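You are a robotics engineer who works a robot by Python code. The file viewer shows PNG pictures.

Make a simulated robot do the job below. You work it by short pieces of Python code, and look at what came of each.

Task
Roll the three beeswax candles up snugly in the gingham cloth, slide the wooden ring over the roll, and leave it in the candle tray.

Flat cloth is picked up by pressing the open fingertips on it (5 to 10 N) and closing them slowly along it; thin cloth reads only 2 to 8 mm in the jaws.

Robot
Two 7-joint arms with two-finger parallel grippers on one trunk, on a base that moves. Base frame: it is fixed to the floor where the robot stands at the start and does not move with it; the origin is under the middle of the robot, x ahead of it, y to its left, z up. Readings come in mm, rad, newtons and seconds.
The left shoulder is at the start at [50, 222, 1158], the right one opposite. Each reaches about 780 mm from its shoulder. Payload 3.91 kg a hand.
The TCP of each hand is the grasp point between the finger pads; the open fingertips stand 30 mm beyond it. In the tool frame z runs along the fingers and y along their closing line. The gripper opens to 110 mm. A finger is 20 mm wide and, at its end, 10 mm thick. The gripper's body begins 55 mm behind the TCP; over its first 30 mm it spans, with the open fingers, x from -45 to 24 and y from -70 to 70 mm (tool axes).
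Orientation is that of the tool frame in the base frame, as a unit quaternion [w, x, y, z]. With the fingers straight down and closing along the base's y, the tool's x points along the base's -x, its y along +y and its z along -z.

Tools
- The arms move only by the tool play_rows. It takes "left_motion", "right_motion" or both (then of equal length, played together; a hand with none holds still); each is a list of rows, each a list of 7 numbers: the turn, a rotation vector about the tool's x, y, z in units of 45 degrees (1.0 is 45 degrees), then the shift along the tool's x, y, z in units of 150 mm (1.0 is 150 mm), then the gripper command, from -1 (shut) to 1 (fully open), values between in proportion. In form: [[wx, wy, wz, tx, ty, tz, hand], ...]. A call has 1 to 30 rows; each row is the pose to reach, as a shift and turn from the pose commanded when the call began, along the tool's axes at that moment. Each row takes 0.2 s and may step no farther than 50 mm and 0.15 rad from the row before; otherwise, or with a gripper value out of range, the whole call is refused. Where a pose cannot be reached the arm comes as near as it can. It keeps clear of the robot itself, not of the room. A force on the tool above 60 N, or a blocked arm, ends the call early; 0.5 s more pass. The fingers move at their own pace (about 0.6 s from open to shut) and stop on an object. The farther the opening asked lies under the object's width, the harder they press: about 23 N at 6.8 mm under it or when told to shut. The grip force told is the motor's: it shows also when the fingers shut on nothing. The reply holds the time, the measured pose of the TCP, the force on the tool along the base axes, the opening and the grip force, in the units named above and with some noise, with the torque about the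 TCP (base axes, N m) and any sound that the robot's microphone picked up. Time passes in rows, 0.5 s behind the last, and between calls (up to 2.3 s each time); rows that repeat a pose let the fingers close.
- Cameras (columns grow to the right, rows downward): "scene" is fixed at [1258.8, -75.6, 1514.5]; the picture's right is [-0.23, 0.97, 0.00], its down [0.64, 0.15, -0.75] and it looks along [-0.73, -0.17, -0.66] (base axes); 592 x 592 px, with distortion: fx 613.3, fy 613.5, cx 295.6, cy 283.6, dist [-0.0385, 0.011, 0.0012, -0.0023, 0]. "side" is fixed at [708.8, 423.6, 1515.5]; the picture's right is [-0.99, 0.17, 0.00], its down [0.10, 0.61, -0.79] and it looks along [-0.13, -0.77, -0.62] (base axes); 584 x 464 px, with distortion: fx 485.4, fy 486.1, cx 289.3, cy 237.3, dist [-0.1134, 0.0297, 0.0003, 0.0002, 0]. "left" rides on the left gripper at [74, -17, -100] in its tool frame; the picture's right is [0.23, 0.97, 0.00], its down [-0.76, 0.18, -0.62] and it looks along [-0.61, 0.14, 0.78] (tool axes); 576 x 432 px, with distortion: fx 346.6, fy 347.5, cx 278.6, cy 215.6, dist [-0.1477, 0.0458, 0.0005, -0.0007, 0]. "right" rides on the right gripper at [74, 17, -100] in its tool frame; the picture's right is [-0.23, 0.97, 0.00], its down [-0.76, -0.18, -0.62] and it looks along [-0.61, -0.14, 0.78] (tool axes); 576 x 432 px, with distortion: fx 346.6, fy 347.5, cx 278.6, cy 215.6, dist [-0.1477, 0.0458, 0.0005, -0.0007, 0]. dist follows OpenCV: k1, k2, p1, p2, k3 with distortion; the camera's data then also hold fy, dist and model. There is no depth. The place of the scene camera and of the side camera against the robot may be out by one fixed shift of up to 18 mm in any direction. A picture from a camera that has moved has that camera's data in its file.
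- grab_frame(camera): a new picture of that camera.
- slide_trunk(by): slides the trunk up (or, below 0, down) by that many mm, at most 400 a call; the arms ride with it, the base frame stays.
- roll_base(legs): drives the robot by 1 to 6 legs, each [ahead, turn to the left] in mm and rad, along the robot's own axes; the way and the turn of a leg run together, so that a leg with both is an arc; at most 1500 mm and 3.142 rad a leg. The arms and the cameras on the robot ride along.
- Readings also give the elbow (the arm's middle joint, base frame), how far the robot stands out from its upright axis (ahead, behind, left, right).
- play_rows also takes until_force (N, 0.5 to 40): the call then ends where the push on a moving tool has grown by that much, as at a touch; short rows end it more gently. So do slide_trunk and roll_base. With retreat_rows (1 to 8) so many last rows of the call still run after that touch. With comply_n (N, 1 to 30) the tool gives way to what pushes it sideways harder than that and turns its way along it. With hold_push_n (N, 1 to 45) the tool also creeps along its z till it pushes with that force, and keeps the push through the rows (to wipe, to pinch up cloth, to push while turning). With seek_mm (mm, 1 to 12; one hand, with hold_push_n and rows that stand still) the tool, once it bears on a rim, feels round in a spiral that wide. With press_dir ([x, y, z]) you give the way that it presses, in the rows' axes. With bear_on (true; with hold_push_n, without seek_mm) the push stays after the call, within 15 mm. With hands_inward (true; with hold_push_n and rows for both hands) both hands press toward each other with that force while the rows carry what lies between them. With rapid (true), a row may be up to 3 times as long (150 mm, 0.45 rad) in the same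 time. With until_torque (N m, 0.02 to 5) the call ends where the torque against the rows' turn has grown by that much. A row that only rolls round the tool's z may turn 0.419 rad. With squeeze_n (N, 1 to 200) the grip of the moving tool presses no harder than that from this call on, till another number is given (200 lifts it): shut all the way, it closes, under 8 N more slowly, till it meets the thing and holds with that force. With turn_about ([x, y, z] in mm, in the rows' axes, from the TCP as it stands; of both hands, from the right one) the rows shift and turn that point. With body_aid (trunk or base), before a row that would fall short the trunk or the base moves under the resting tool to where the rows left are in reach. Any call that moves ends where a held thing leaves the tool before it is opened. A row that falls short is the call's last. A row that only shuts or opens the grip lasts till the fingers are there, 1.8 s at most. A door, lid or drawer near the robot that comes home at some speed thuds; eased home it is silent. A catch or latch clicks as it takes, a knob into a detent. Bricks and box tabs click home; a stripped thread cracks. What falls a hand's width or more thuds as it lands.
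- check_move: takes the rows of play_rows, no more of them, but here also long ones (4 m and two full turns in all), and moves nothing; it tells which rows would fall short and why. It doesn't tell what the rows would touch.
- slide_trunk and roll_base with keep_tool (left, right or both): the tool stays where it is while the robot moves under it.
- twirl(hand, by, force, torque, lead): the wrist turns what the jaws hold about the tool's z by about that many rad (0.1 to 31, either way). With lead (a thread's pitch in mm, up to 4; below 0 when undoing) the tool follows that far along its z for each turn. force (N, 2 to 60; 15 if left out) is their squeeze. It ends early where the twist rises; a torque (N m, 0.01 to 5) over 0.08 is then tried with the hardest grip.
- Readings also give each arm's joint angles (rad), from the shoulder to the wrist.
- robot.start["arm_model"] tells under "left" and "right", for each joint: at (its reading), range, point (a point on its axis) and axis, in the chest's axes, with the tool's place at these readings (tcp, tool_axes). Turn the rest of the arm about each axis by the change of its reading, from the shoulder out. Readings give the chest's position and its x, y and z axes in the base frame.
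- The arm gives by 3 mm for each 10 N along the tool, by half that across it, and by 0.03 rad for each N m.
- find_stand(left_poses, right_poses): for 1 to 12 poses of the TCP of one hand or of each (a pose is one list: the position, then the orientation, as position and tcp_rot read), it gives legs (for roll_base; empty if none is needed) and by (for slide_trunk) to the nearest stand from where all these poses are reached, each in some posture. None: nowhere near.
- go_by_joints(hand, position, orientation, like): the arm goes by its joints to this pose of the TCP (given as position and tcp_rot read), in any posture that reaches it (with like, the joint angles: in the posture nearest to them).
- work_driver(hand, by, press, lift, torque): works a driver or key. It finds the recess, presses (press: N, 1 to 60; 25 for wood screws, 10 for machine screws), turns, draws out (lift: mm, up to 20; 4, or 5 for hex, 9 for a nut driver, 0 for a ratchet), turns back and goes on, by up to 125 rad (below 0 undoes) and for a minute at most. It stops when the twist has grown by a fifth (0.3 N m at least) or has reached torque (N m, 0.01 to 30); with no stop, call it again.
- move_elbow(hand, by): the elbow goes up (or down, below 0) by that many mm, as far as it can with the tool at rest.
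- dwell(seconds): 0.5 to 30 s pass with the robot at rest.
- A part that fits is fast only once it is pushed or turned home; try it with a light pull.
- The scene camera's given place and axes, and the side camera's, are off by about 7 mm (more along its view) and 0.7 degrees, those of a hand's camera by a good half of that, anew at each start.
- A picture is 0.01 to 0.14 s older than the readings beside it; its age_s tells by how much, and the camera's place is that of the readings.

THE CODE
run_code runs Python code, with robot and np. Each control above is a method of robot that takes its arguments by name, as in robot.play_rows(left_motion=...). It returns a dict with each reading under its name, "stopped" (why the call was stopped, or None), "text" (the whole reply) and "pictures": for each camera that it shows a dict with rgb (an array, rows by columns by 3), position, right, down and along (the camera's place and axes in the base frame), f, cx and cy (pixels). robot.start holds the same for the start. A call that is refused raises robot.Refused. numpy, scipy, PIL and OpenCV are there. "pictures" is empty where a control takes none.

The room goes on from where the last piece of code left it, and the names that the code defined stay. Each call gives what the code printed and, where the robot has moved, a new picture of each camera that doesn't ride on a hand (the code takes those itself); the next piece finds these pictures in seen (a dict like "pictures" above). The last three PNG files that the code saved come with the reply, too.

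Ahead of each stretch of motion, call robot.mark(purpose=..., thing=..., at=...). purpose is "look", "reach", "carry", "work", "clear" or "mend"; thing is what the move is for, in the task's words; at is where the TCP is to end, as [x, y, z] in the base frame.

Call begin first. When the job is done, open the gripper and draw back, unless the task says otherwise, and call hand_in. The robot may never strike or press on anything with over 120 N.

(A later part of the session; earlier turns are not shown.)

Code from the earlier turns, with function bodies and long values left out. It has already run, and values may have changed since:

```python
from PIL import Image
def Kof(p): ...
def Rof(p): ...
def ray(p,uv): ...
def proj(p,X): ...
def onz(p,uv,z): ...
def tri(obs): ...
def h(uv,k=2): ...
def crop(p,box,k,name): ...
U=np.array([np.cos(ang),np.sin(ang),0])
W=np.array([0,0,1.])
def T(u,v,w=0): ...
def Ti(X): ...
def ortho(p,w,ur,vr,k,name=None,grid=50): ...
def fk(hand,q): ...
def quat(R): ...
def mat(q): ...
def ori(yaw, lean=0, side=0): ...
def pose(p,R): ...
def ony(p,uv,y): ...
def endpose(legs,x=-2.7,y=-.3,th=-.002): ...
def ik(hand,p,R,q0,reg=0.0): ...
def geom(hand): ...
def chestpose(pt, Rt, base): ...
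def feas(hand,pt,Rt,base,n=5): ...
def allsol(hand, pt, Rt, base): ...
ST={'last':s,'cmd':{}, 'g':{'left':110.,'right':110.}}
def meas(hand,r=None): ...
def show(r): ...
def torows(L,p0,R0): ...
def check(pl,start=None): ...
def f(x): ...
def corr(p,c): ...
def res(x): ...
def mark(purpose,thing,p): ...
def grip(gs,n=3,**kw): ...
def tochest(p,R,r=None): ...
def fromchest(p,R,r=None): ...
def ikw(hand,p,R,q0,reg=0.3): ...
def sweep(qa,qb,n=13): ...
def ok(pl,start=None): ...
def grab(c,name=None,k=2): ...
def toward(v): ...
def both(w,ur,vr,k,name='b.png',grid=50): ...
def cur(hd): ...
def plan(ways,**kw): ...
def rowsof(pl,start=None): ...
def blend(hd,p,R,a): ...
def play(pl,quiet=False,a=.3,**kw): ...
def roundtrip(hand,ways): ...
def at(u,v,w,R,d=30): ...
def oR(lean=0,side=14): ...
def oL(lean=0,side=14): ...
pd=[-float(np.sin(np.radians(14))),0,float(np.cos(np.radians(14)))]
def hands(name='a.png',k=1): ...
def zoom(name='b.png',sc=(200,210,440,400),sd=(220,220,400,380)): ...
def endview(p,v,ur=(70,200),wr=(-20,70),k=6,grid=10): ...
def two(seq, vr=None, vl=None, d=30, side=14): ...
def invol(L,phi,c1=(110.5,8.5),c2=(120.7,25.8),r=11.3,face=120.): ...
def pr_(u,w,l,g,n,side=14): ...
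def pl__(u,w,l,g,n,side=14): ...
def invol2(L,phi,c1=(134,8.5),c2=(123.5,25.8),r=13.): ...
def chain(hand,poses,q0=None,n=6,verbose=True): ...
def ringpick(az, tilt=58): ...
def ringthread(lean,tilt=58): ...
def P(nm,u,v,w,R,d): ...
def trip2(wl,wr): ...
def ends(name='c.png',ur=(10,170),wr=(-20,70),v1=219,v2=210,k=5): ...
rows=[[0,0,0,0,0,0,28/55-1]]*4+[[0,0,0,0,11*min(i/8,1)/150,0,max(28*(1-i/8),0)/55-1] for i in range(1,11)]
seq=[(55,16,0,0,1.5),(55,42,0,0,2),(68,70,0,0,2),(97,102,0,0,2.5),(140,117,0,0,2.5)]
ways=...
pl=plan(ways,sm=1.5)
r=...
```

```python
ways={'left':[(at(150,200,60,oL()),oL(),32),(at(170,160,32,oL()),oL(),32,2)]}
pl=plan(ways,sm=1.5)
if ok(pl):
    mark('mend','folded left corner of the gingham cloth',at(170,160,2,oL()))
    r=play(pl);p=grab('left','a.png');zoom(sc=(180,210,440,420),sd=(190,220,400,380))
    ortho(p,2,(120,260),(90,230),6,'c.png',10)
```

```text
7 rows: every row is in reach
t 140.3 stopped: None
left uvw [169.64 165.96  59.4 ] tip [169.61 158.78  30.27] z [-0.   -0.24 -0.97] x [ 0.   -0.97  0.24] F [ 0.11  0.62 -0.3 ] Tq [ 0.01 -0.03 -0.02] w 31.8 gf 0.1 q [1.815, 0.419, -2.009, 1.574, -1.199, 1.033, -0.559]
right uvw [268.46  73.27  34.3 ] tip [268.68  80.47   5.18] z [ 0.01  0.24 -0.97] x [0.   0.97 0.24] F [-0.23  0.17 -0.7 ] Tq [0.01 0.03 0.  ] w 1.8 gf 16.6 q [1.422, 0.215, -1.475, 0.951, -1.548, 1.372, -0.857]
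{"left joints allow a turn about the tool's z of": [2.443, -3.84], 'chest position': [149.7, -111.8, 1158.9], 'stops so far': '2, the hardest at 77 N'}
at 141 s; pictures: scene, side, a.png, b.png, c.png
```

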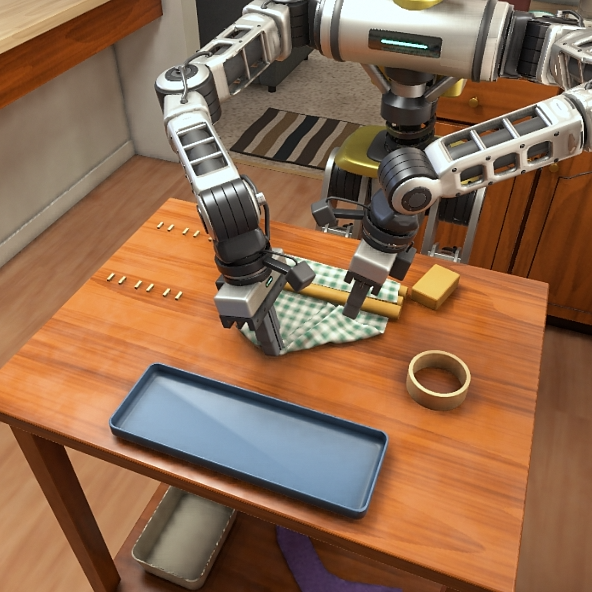

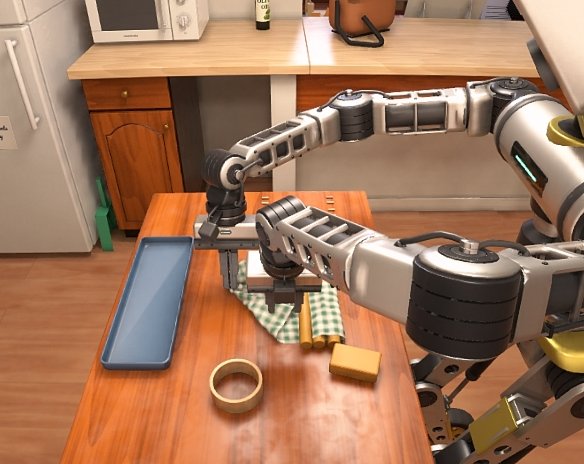

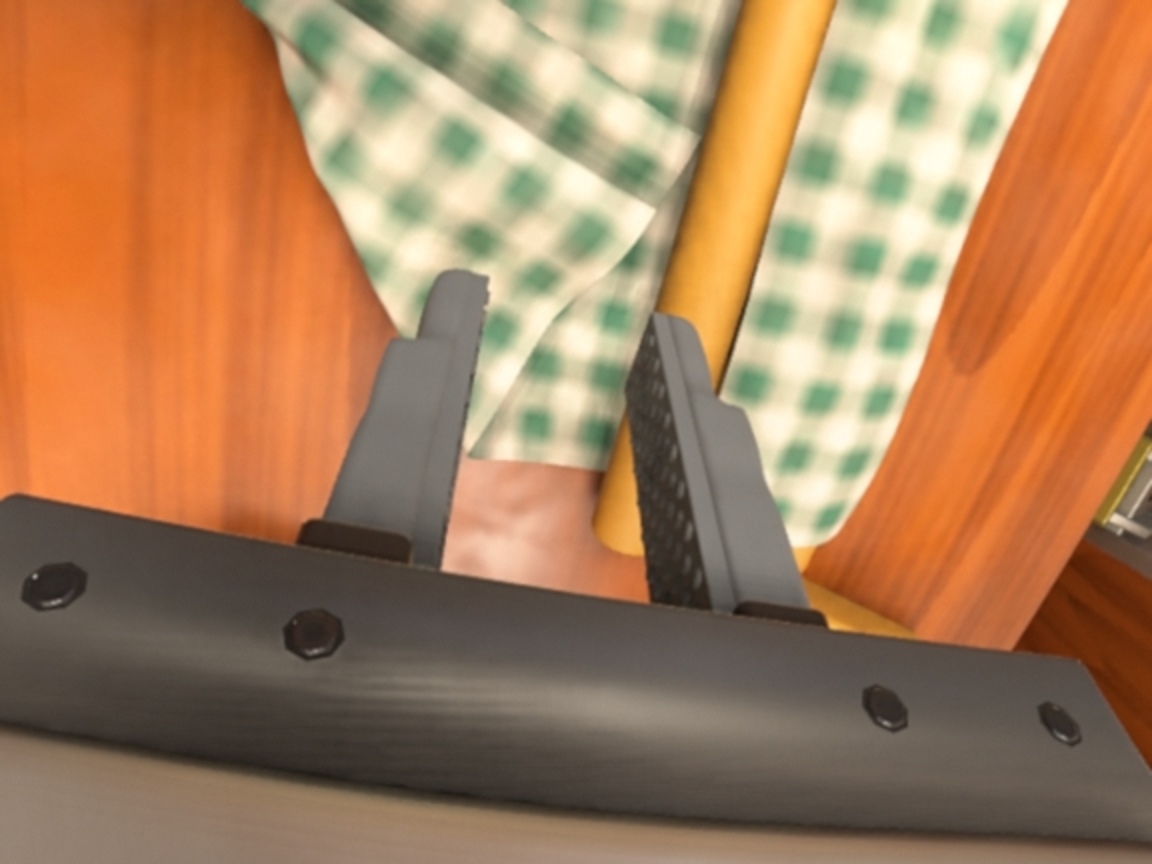

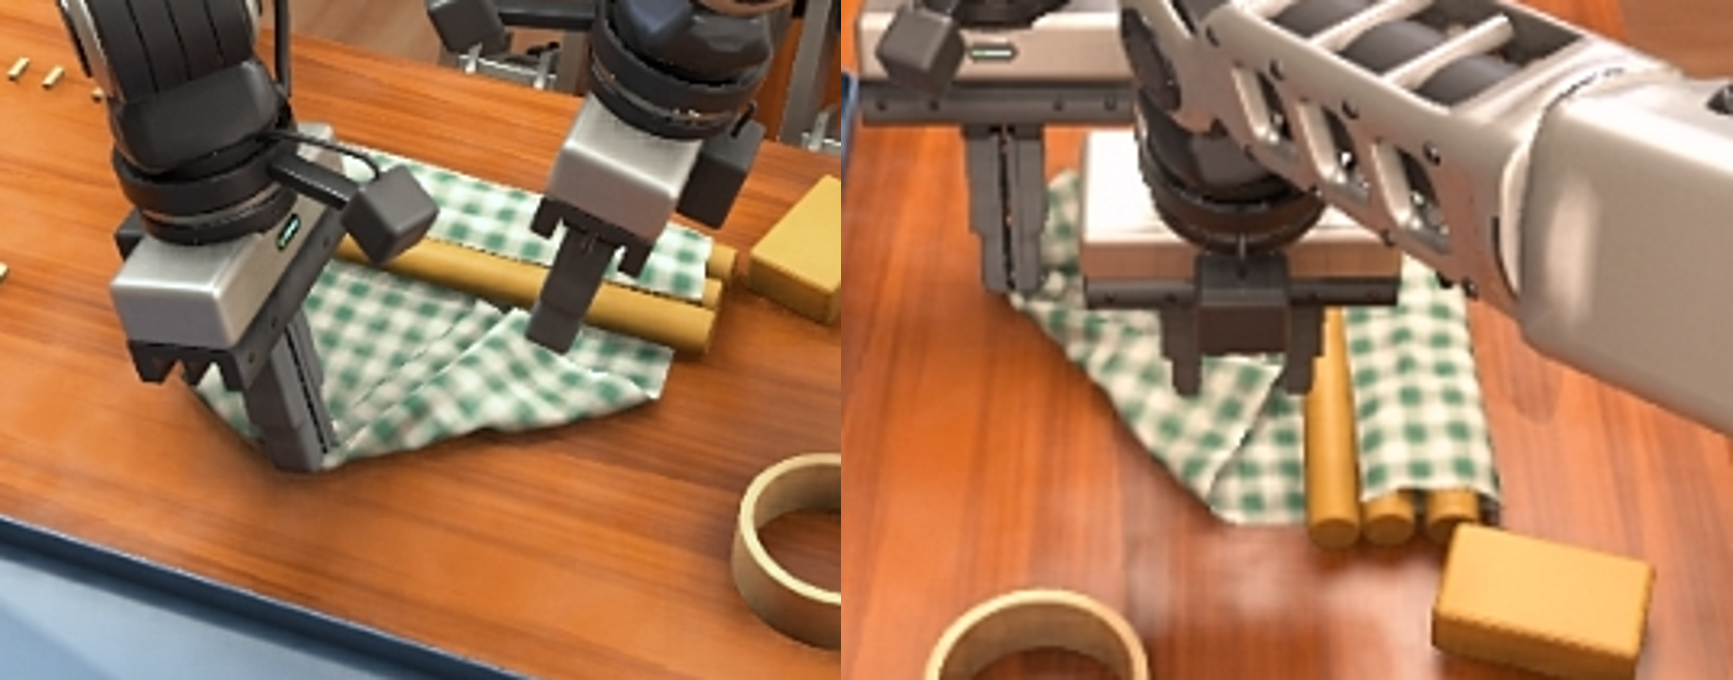

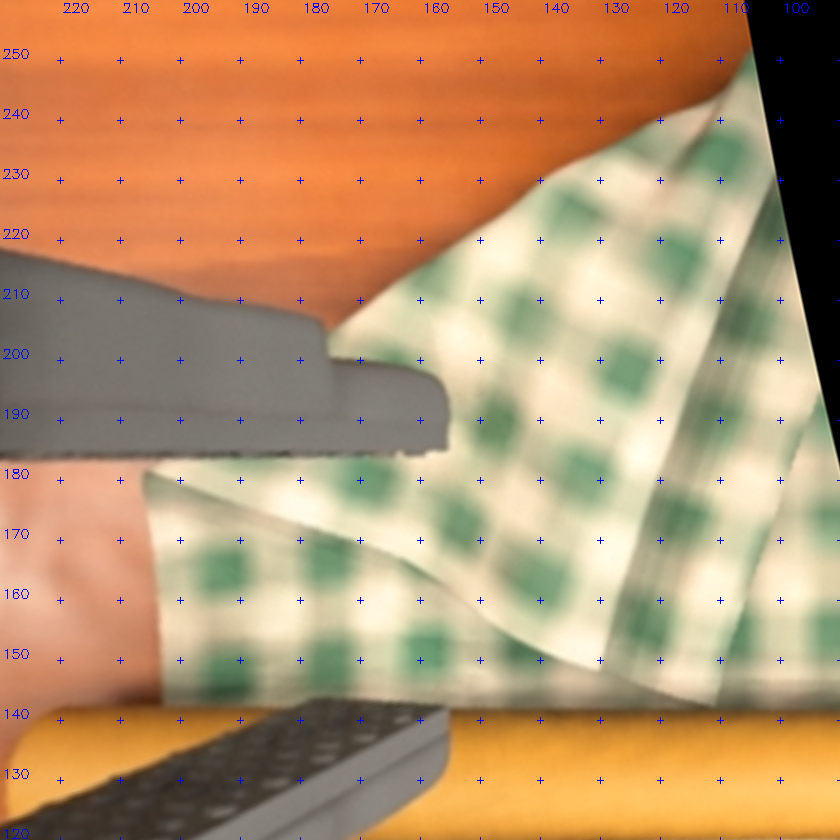

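```python
Rr=ori(-19)
p0,R0=cur('right');pL,RL=cur('left')
ways={'right':[(p0+2*U+1*W,R0,16,2),(at(292,80,9,oR()),oR(),18,2),(at(292,60,36,oR()),oR(),24,1.5),(at(262,10,42,oR()),oR(),30,3),(at(258,5,42,oR()),oR(),30,2)],
      'left':[(pL,RL,32),(at(168,155,34,ori(-80,0,12)),ori(-80,0,12),32),(at(166,146,36,ori(-65,0,9)),ori(-65,0,9),32),(at(162,130,36,ori(-35,0,3)),ori(-35,0,3),32),(at(161,124,30,Rr),Rr,32)]}
pl=plan(ways,sm=1.2)
if ok(pl):
    r=play(pl);pa,pb=hands(k=1.4);zoom(sc=(180,210,440,420),sd=(190,220,400,380))
    Image.fromarray(np.hstack([ortho(pb,3,(130,300),(70,220),4.5,None,10),ortho(pa,0,(160,330),(-30,120),4.5,None,10)])).save('c.png')
```

```text
15 rows: every row is in reach
t 144.2 stopped: None
left uvw [159.08 124.97  59.1 ] tip [159.26 124.95  29.1 ] z [ 0.01 -0.   -1.  ] x [ 0.94 -0.33  0.01] F [0. 0. 0.] Tq [ 0.01  0.01 -0.01] w 31.8 gf 0.1 q [1.95, 0.094, -2.187, 1.456, -1.08, 1.087, 0.787]
right uvw [259.03  -2.56  71.  ] tip [259.21   4.67  41.89] z [ 0.01  0.24 -0.97] x [0.   0.97 0.24] F [ 0.76  0.32 -0.4 ] Tq [-0.02 -0.   -0.01] w 29.6 gf 0.1 q [1.463, 0.45, -1.44, 1.155, -1.51, 1.445, -0.878]
{"left joints allow a turn about the tool's z of": [3.84, -2.443], "right joints allow a turn about the tool's z of": [3.84, -2.094], 'chest position': [149.8, -111.8, 1159.2], 'stops so far': '2, the hardest at 77 N'}
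at 144 s; pictures: scene, side, a.png, b.png, c.png
```

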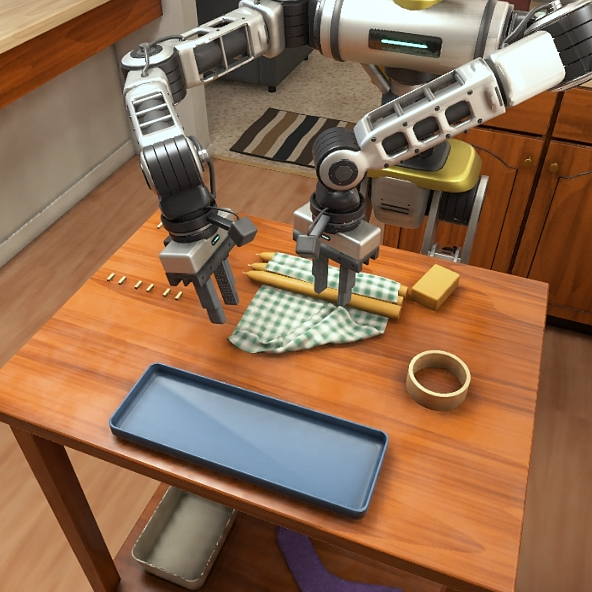

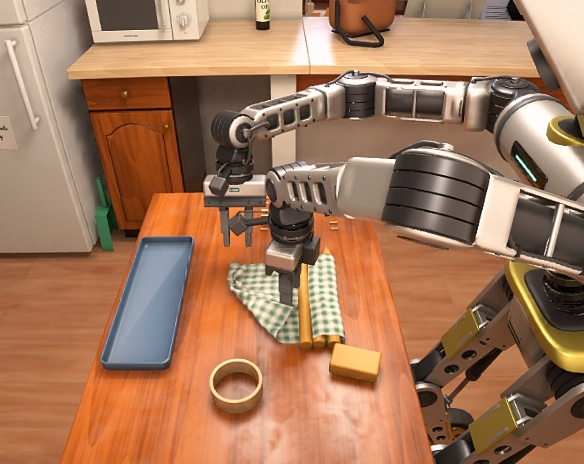

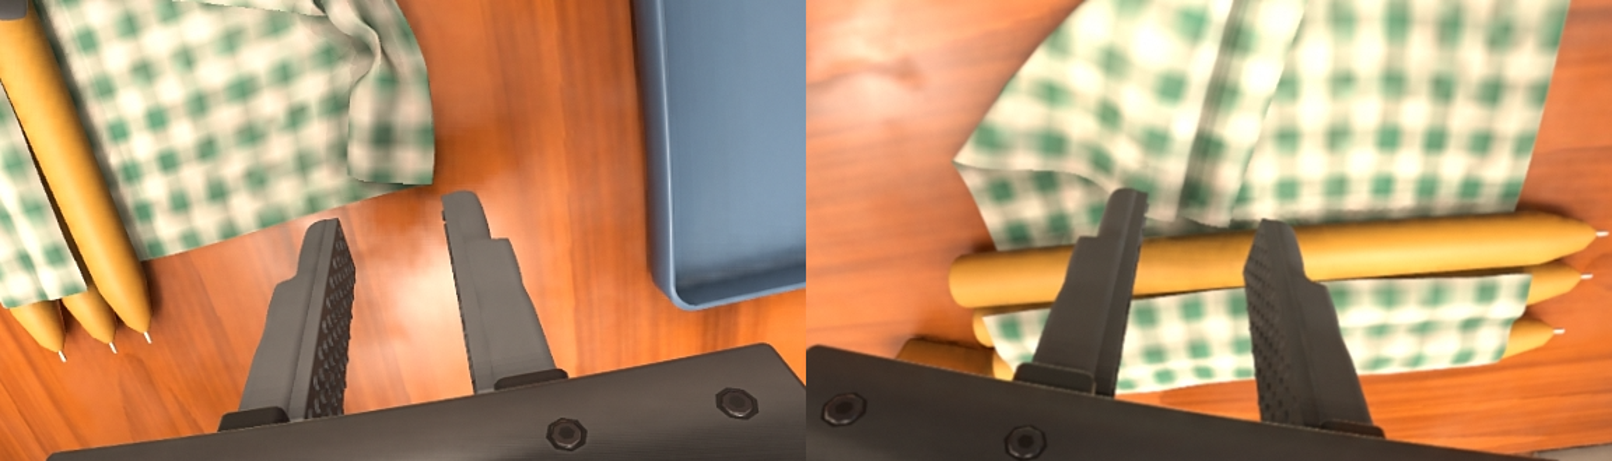

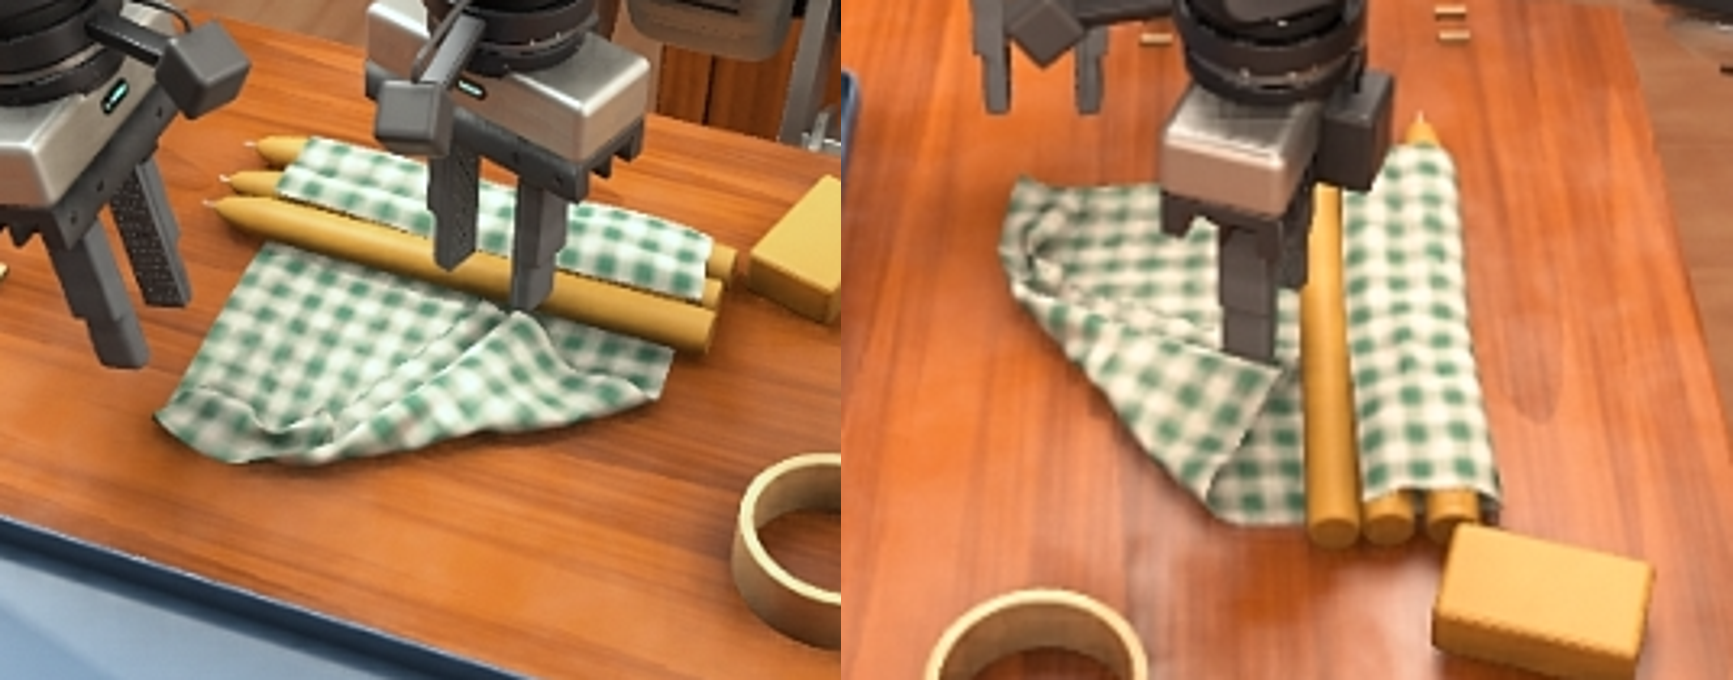

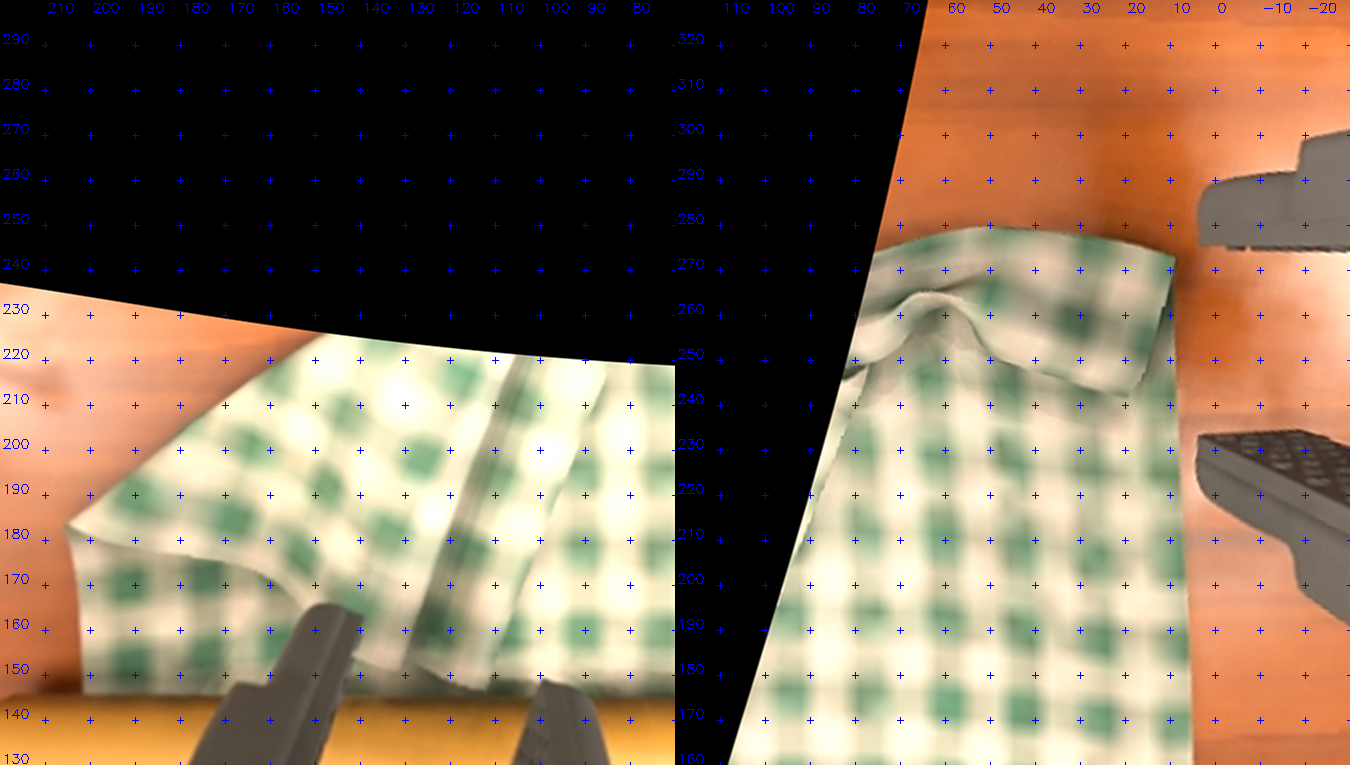

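```python
r=play(plan({'left':[(at(163,122.5,14,Rr),Rr,34,1.5),(at(163,122.5,.8,Rr),Rr,34,2.5)]},sm=1,hold=1))
if r['left_ft_force'][2]<3:
    p0,R0=cur('left')
    r=play(plan({'left':[(p0,R0,0,6)]},sm=.5,hold=2),a=0)
p=grab('left','a.png');zoom(sc=(180,210,440,420),sd=(190,220,400,380))
```

```text
t 145.6 stopped: None
left uvw [162.74 121.59  30.7 ] tip [162.61 121.54   0.7 ] z [-0. -0. -1.] x [ 0.94 -0.33 -0.  ] F [-0.23  0.17 -0.4 ] Tq [ 0.01 -0.01 -0.01] w 34.0 gf 0.0 q [1.885, 0.073, -2.208, 1.419, -1.105, 1.052, 0.78]
right uvw [259.11  -2.45  71.1 ] tip [259.38   4.8   41.99] z [ 0.01  0.24 -0.97] x [0.   0.97 0.24] F [-0.4  -0.06  0.4 ] Tq [-0.   -0.04 -0.02] w 29.6 gf 0.1 q [1.463, 0.45, -1.44, 1.155, -1.51, 1.445, -0.878]
{"left joints allow a turn about the tool's z of": [3.84, -2.443], 'chest position': [149.7, -111.8, 1159.2], 'stops so far': '2, the hardest at 77 N'}
t 148.4 stopped: None
left uvw [162.9  121.21  30.9 ] tip [162.78 121.22   0.9 ] z [-0.  0. -1.] x [ 0.94 -0.33 -0.  ] F [-0.43 -0.47 -0.2 ] Tq [-0.02  0.02 -0.01] w 0.0 gf 12.1 q [1.885, 0.072, -2.206, 1.417, -1.105, 1.054, 0.78]
right uvw [259.13  -2.54  71.1 ] tip [259.39   4.7   41.99] z [ 0.01  0.24 -0.97] x [0.   0.97 0.24] F [0.48 0.18 0.4 ] Tq [ 0.   -0.02 -0.01] w 29.6 gf 0.1 q [1.463, 0.45, -1.44, 1.155, -1.51, 1.445, -0.878]
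{"left joints allow a turn about the tool's z of": [3.84, -2.443], 'chest position': [149.7, -111.8, 1159.2], 'stops so far': '2, the hardest at 77 N'}
at 148 s; pictures: scene, side, a.png, b.png
```

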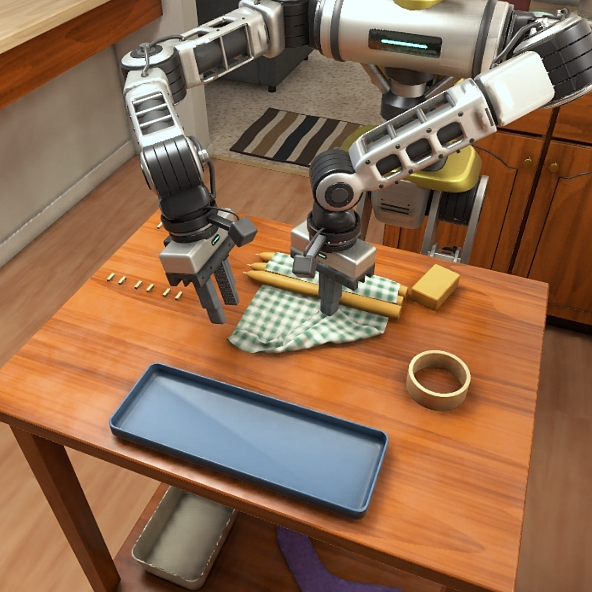

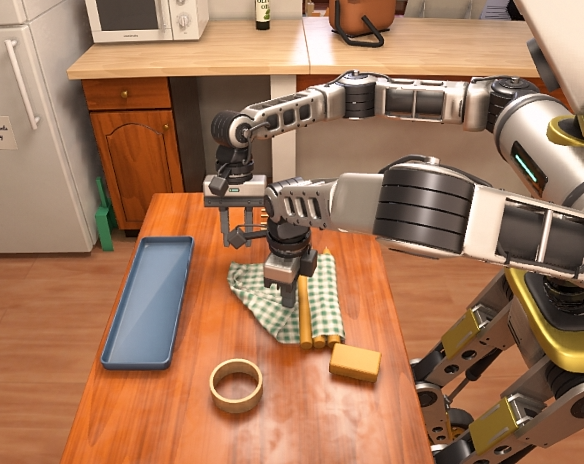

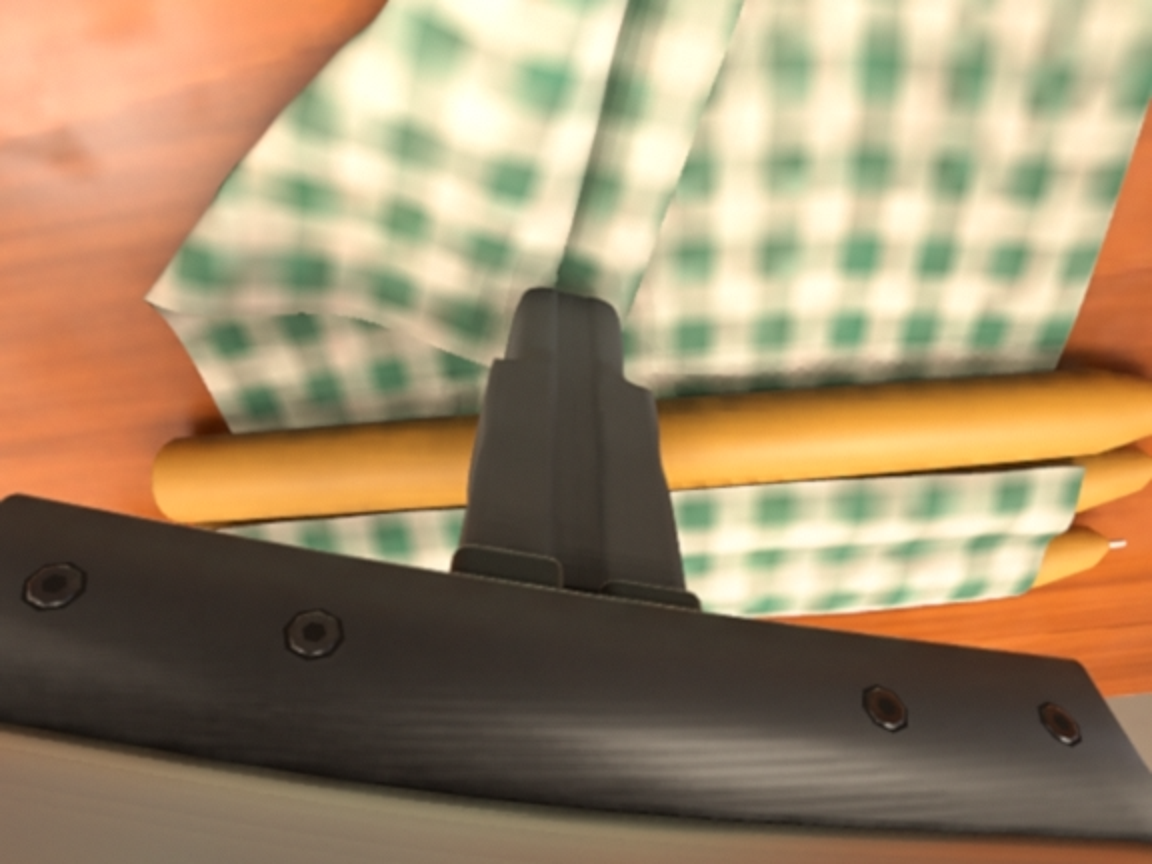

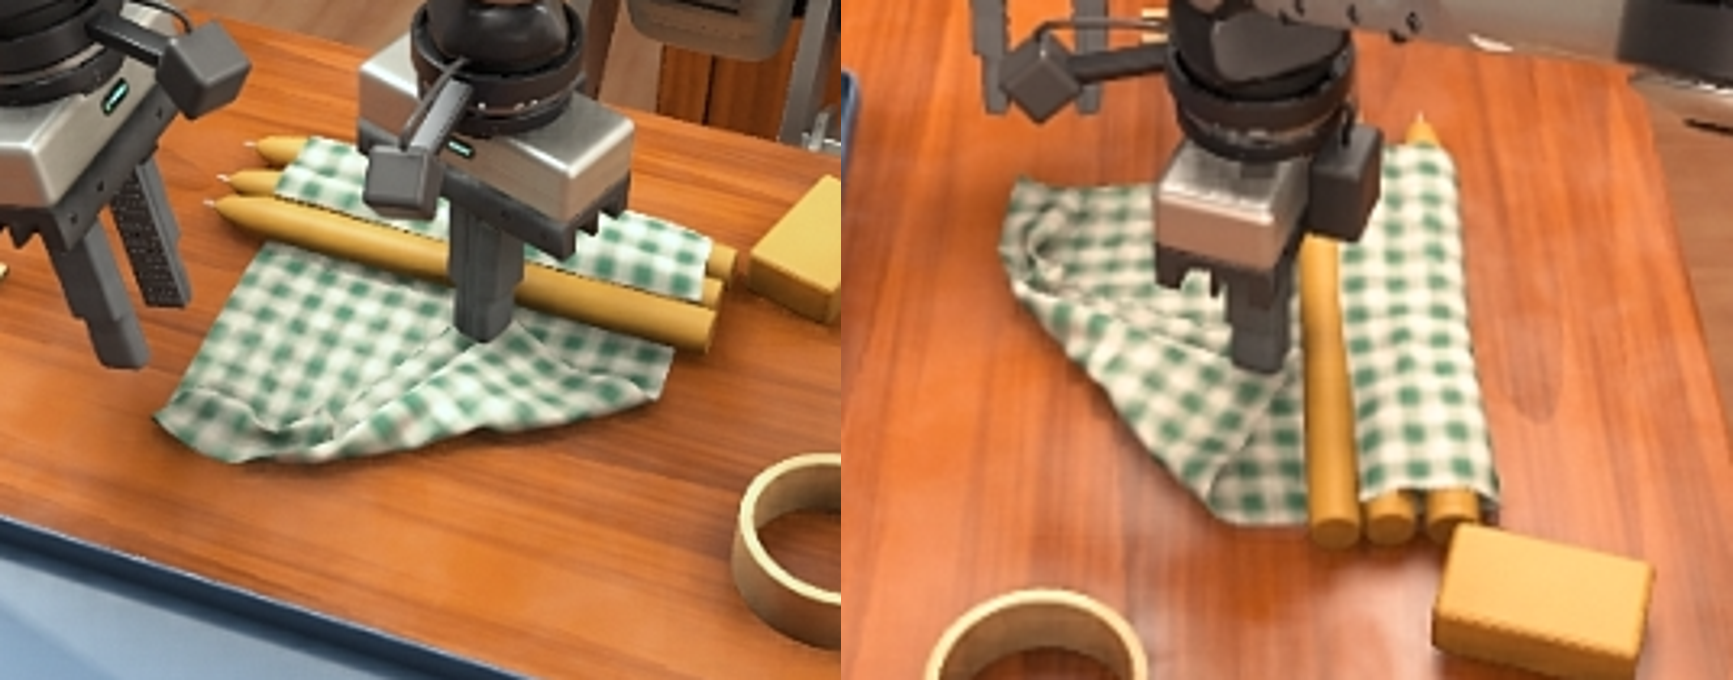

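```python
import inspect
print(ST['g'], Ti(meas('left')[0]), Ti(meas('right')[0]))
hands(); zoom()
```

```text
{'left': 0.0, 'right': 30.0} [162.9  121.21  30.9 ] [259.13  -2.54  71.1 ]
at 148 s; pictures: a.png, b.png
```

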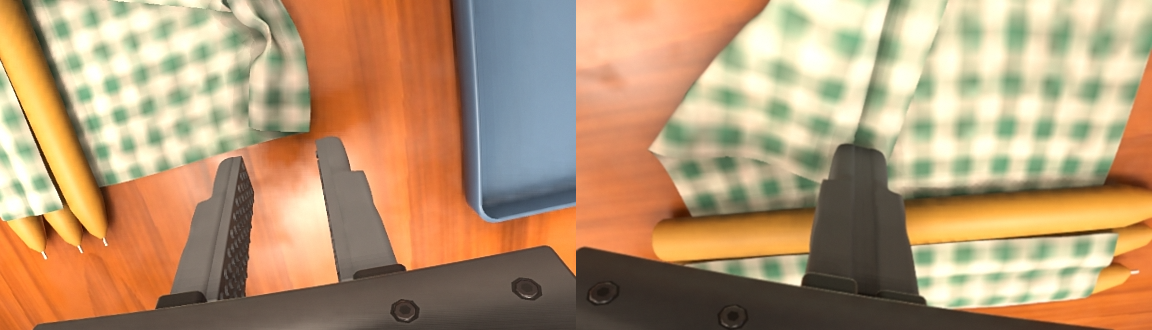

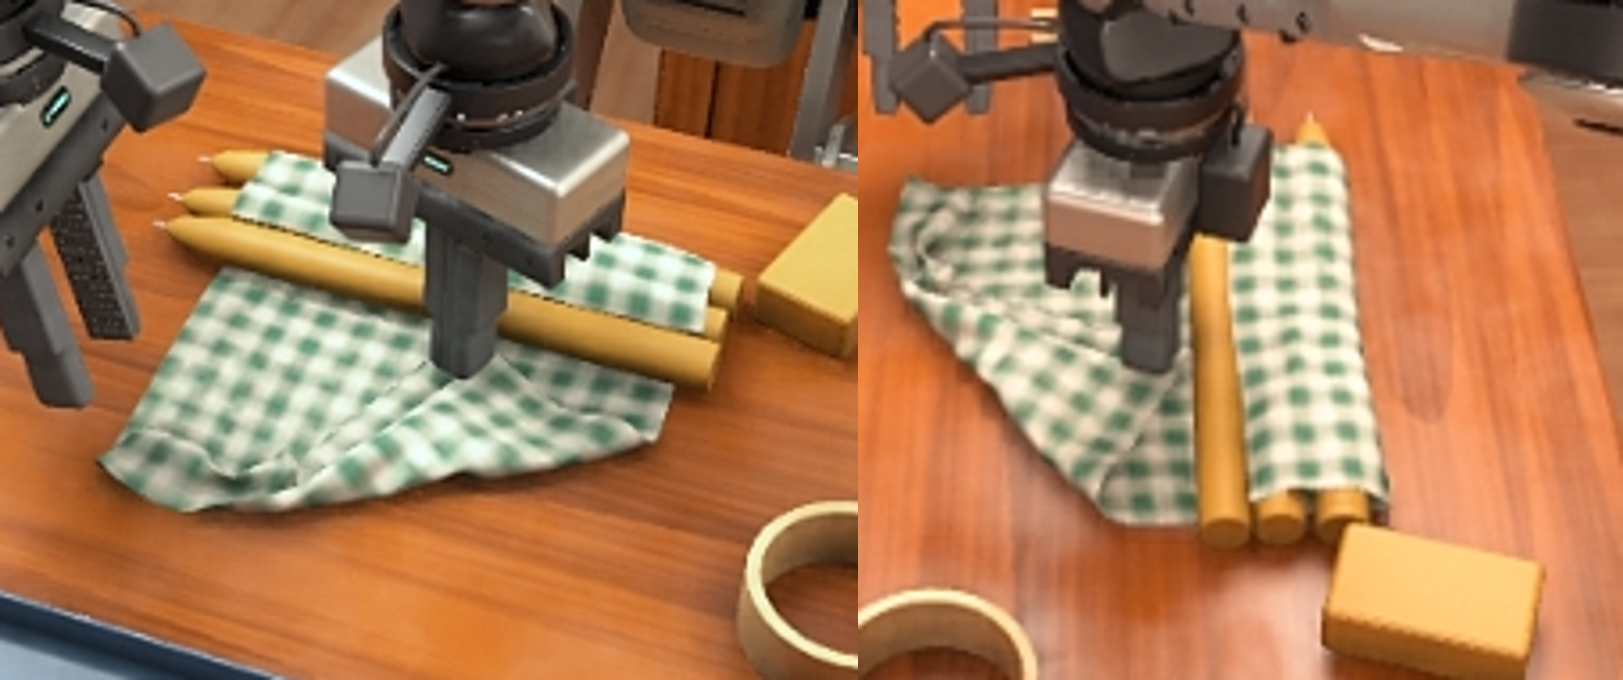

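```python
pb=grab('left')
Image.fromarray(pb['rgb'][:300,40:500]).resize((460*3,900),Image.BICUBIC).save('a.png')
both(0,(40,330),(-40,260),2.6,'b.png')
ortho(pb,0,(100,330),(-20,240),3.2,'c.png',25);
print(ST['last']['text'])
```

```text
taken
at 148 s; pictures: a.png, b.png, c.png
```

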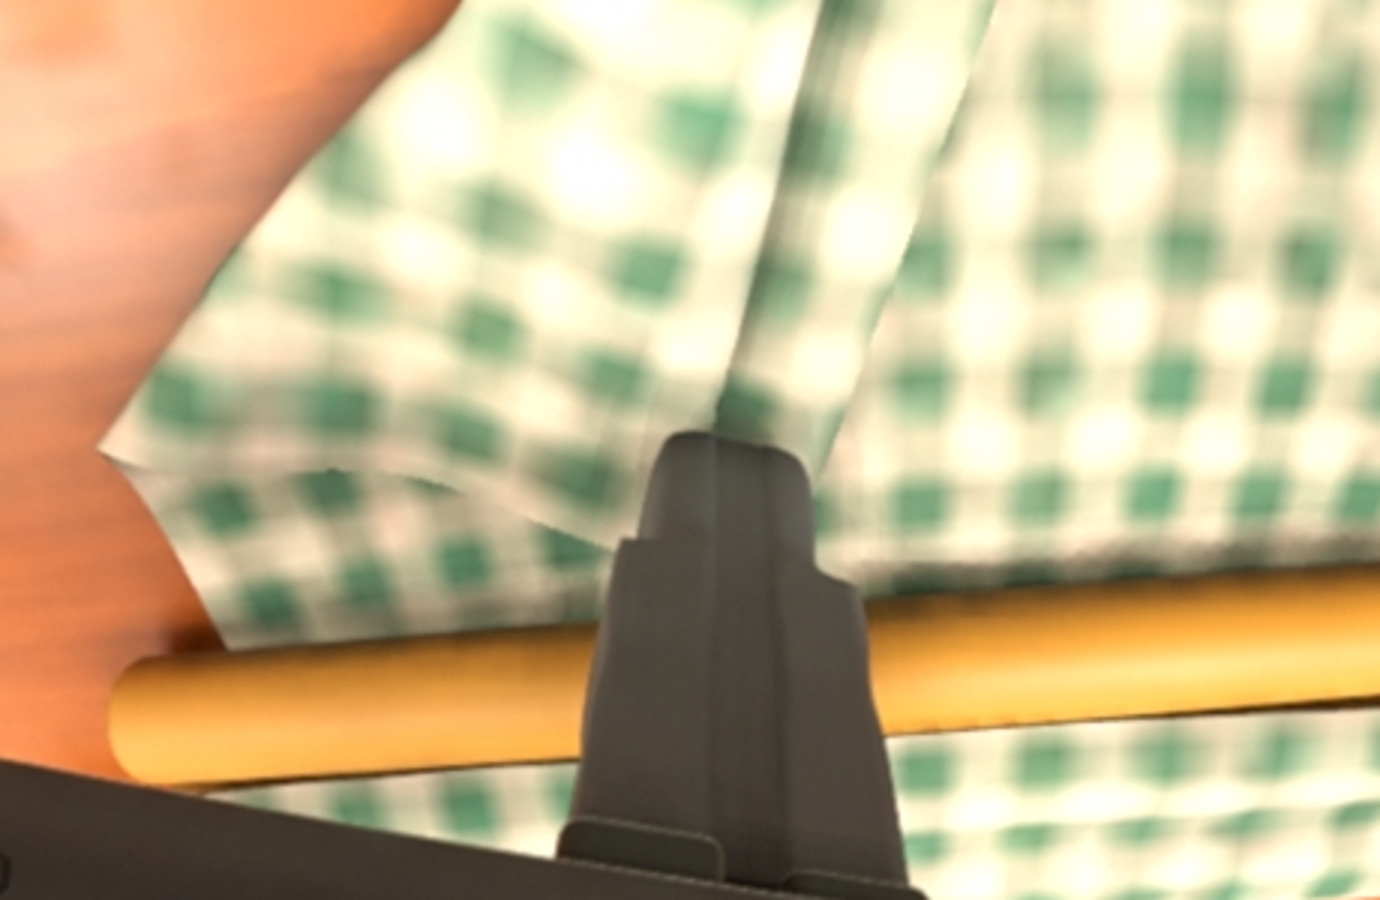

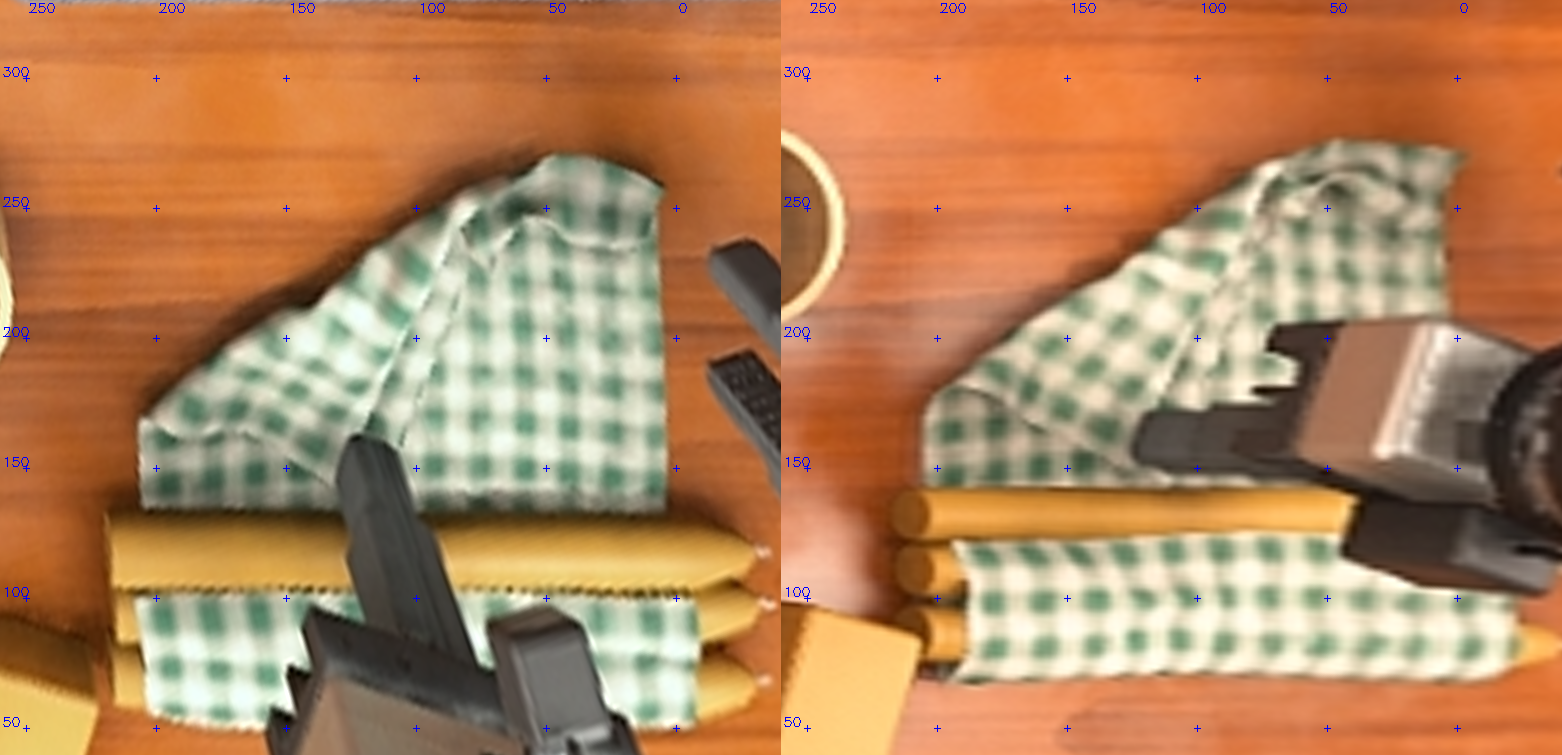

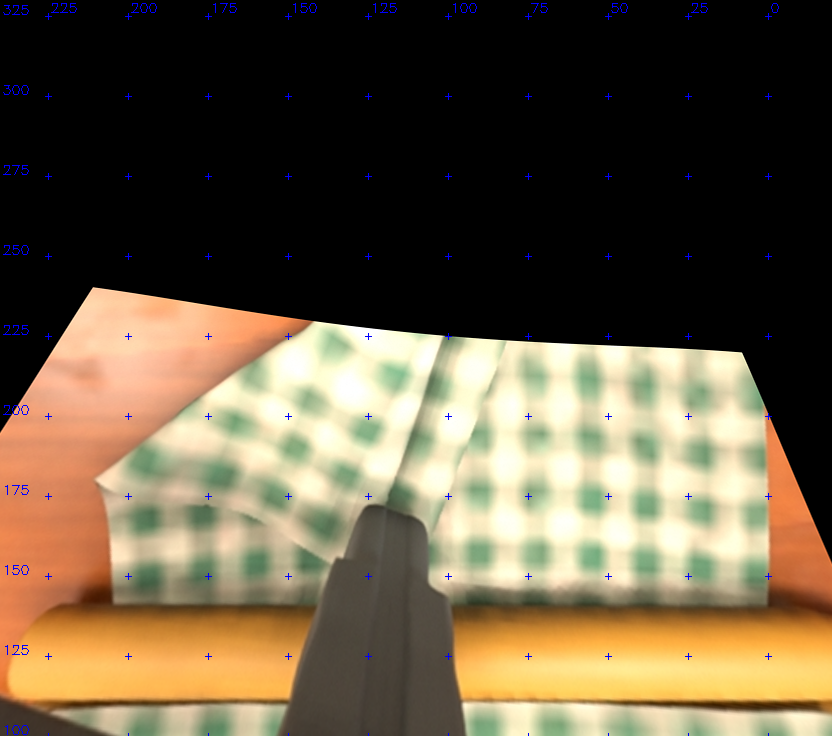

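```python
print({k:ST['last'][k] for k in ST['last'] if 'force' in k})
R=ori(-19)
mark('mend','gingham cloth, folded corner',at(172,124,-1,R))
pl=plan({'left':[(at(166,122,5,R),R,14),(at(172,124,3,R),R,24,2)]})
print(len(pl['left']),ok(pl))
r=play(pl)
g=[24]*4+list(np.linspace(24,0,8))+[0,0]
r=robot.play_rows(left_motion=[[0,0,0,0,0,0,float(x/55-1)] for x in g],hold_push_n=4,squeeze_n=20)
ST['last']={**ST['last'],**r};ST['g']['left']=0.;p,Rm=meas('left');ST['C']['left']=(p-1*W,R);show(r)
hands(k=1.4);zoom()
```

```text
{'left_ft_force': [-0.5, -0.4, -0.2], 'left_mean force': [-0.06, 0.01, -0.06], 'left_grasp_force': 12.1, 'right_ft_force': [0.5, 0.1, 0.4], 'right_mean force': [-0.01, -0.08, -0.02], 'right_grasp_force': 0.1}
5 rows: every row is in reach
5 True
t 150.2 stopped: None
left uvw [172.71 123.84  33.2 ] tip [172.7  123.78   3.2 ] z [-0. -0. -1.] x [ 0.95 -0.33  0.  ] F [ 0.54 -0.22  0.3 ] Tq [0.02 0.01 0.  ] w 24.0 gf 0.2 q [1.874, 0.07, -2.203, 1.374, -1.1, 1.072, 0.754]
right uvw [259.13  -2.54  71.1 ] tip [259.39   4.7   41.99] z [ 0.01  0.24 -0.97] x [0.   0.97 0.24] F [ 0.54 -0.22  0.  ] Tq [0.03 0.03 0.01] w 29.6 gf 0.1 q [1.463, 0.45, -1.44, 1.155, -1.51, 1.445, -0.878]
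{"left joints allow a turn about the tool's z of": [3.84, -2.443], 'chest position': [149.7, -111.8, 1159.2], 'stops so far': '2, the hardest at 77 N'}
t 153.3 stopped: None
left uvw [171.66 122.76  28.7 ] tip [171.74 122.94  -1.3 ] z [ 0.    0.01 -1.  ] x [ 0.95 -0.32  0.  ] F [-1.17 -0.28  4.5 ] Tq [ 0.01 -0.02  0.01] w 2.6 gf 23.5 q [1.866, 0.063, -2.21, 1.372, -1.108, 1.065, 0.764]
right uvw [257.46  -1.59  70.5 ] tip [257.73   5.65  41.39] z [ 0.01  0.24 -0.97] x [0.   0.97 0.24] F [0.35 0.36 0.4 ] Tq [0.01 0.   0.04] w 29.6 gf 0.0 q [1.463, 0.45, -1.44, 1.159, -1.51, 1.445, -0.876]
{"left joints allow a turn about the tool's z of": [3.84, -2.443], 'chest position': [149.4, -111.7, 1159.2], 'stops so far': '2, the hardest at 77 N'}
at 153 s; pictures: scene, side, a.png, b.png
```

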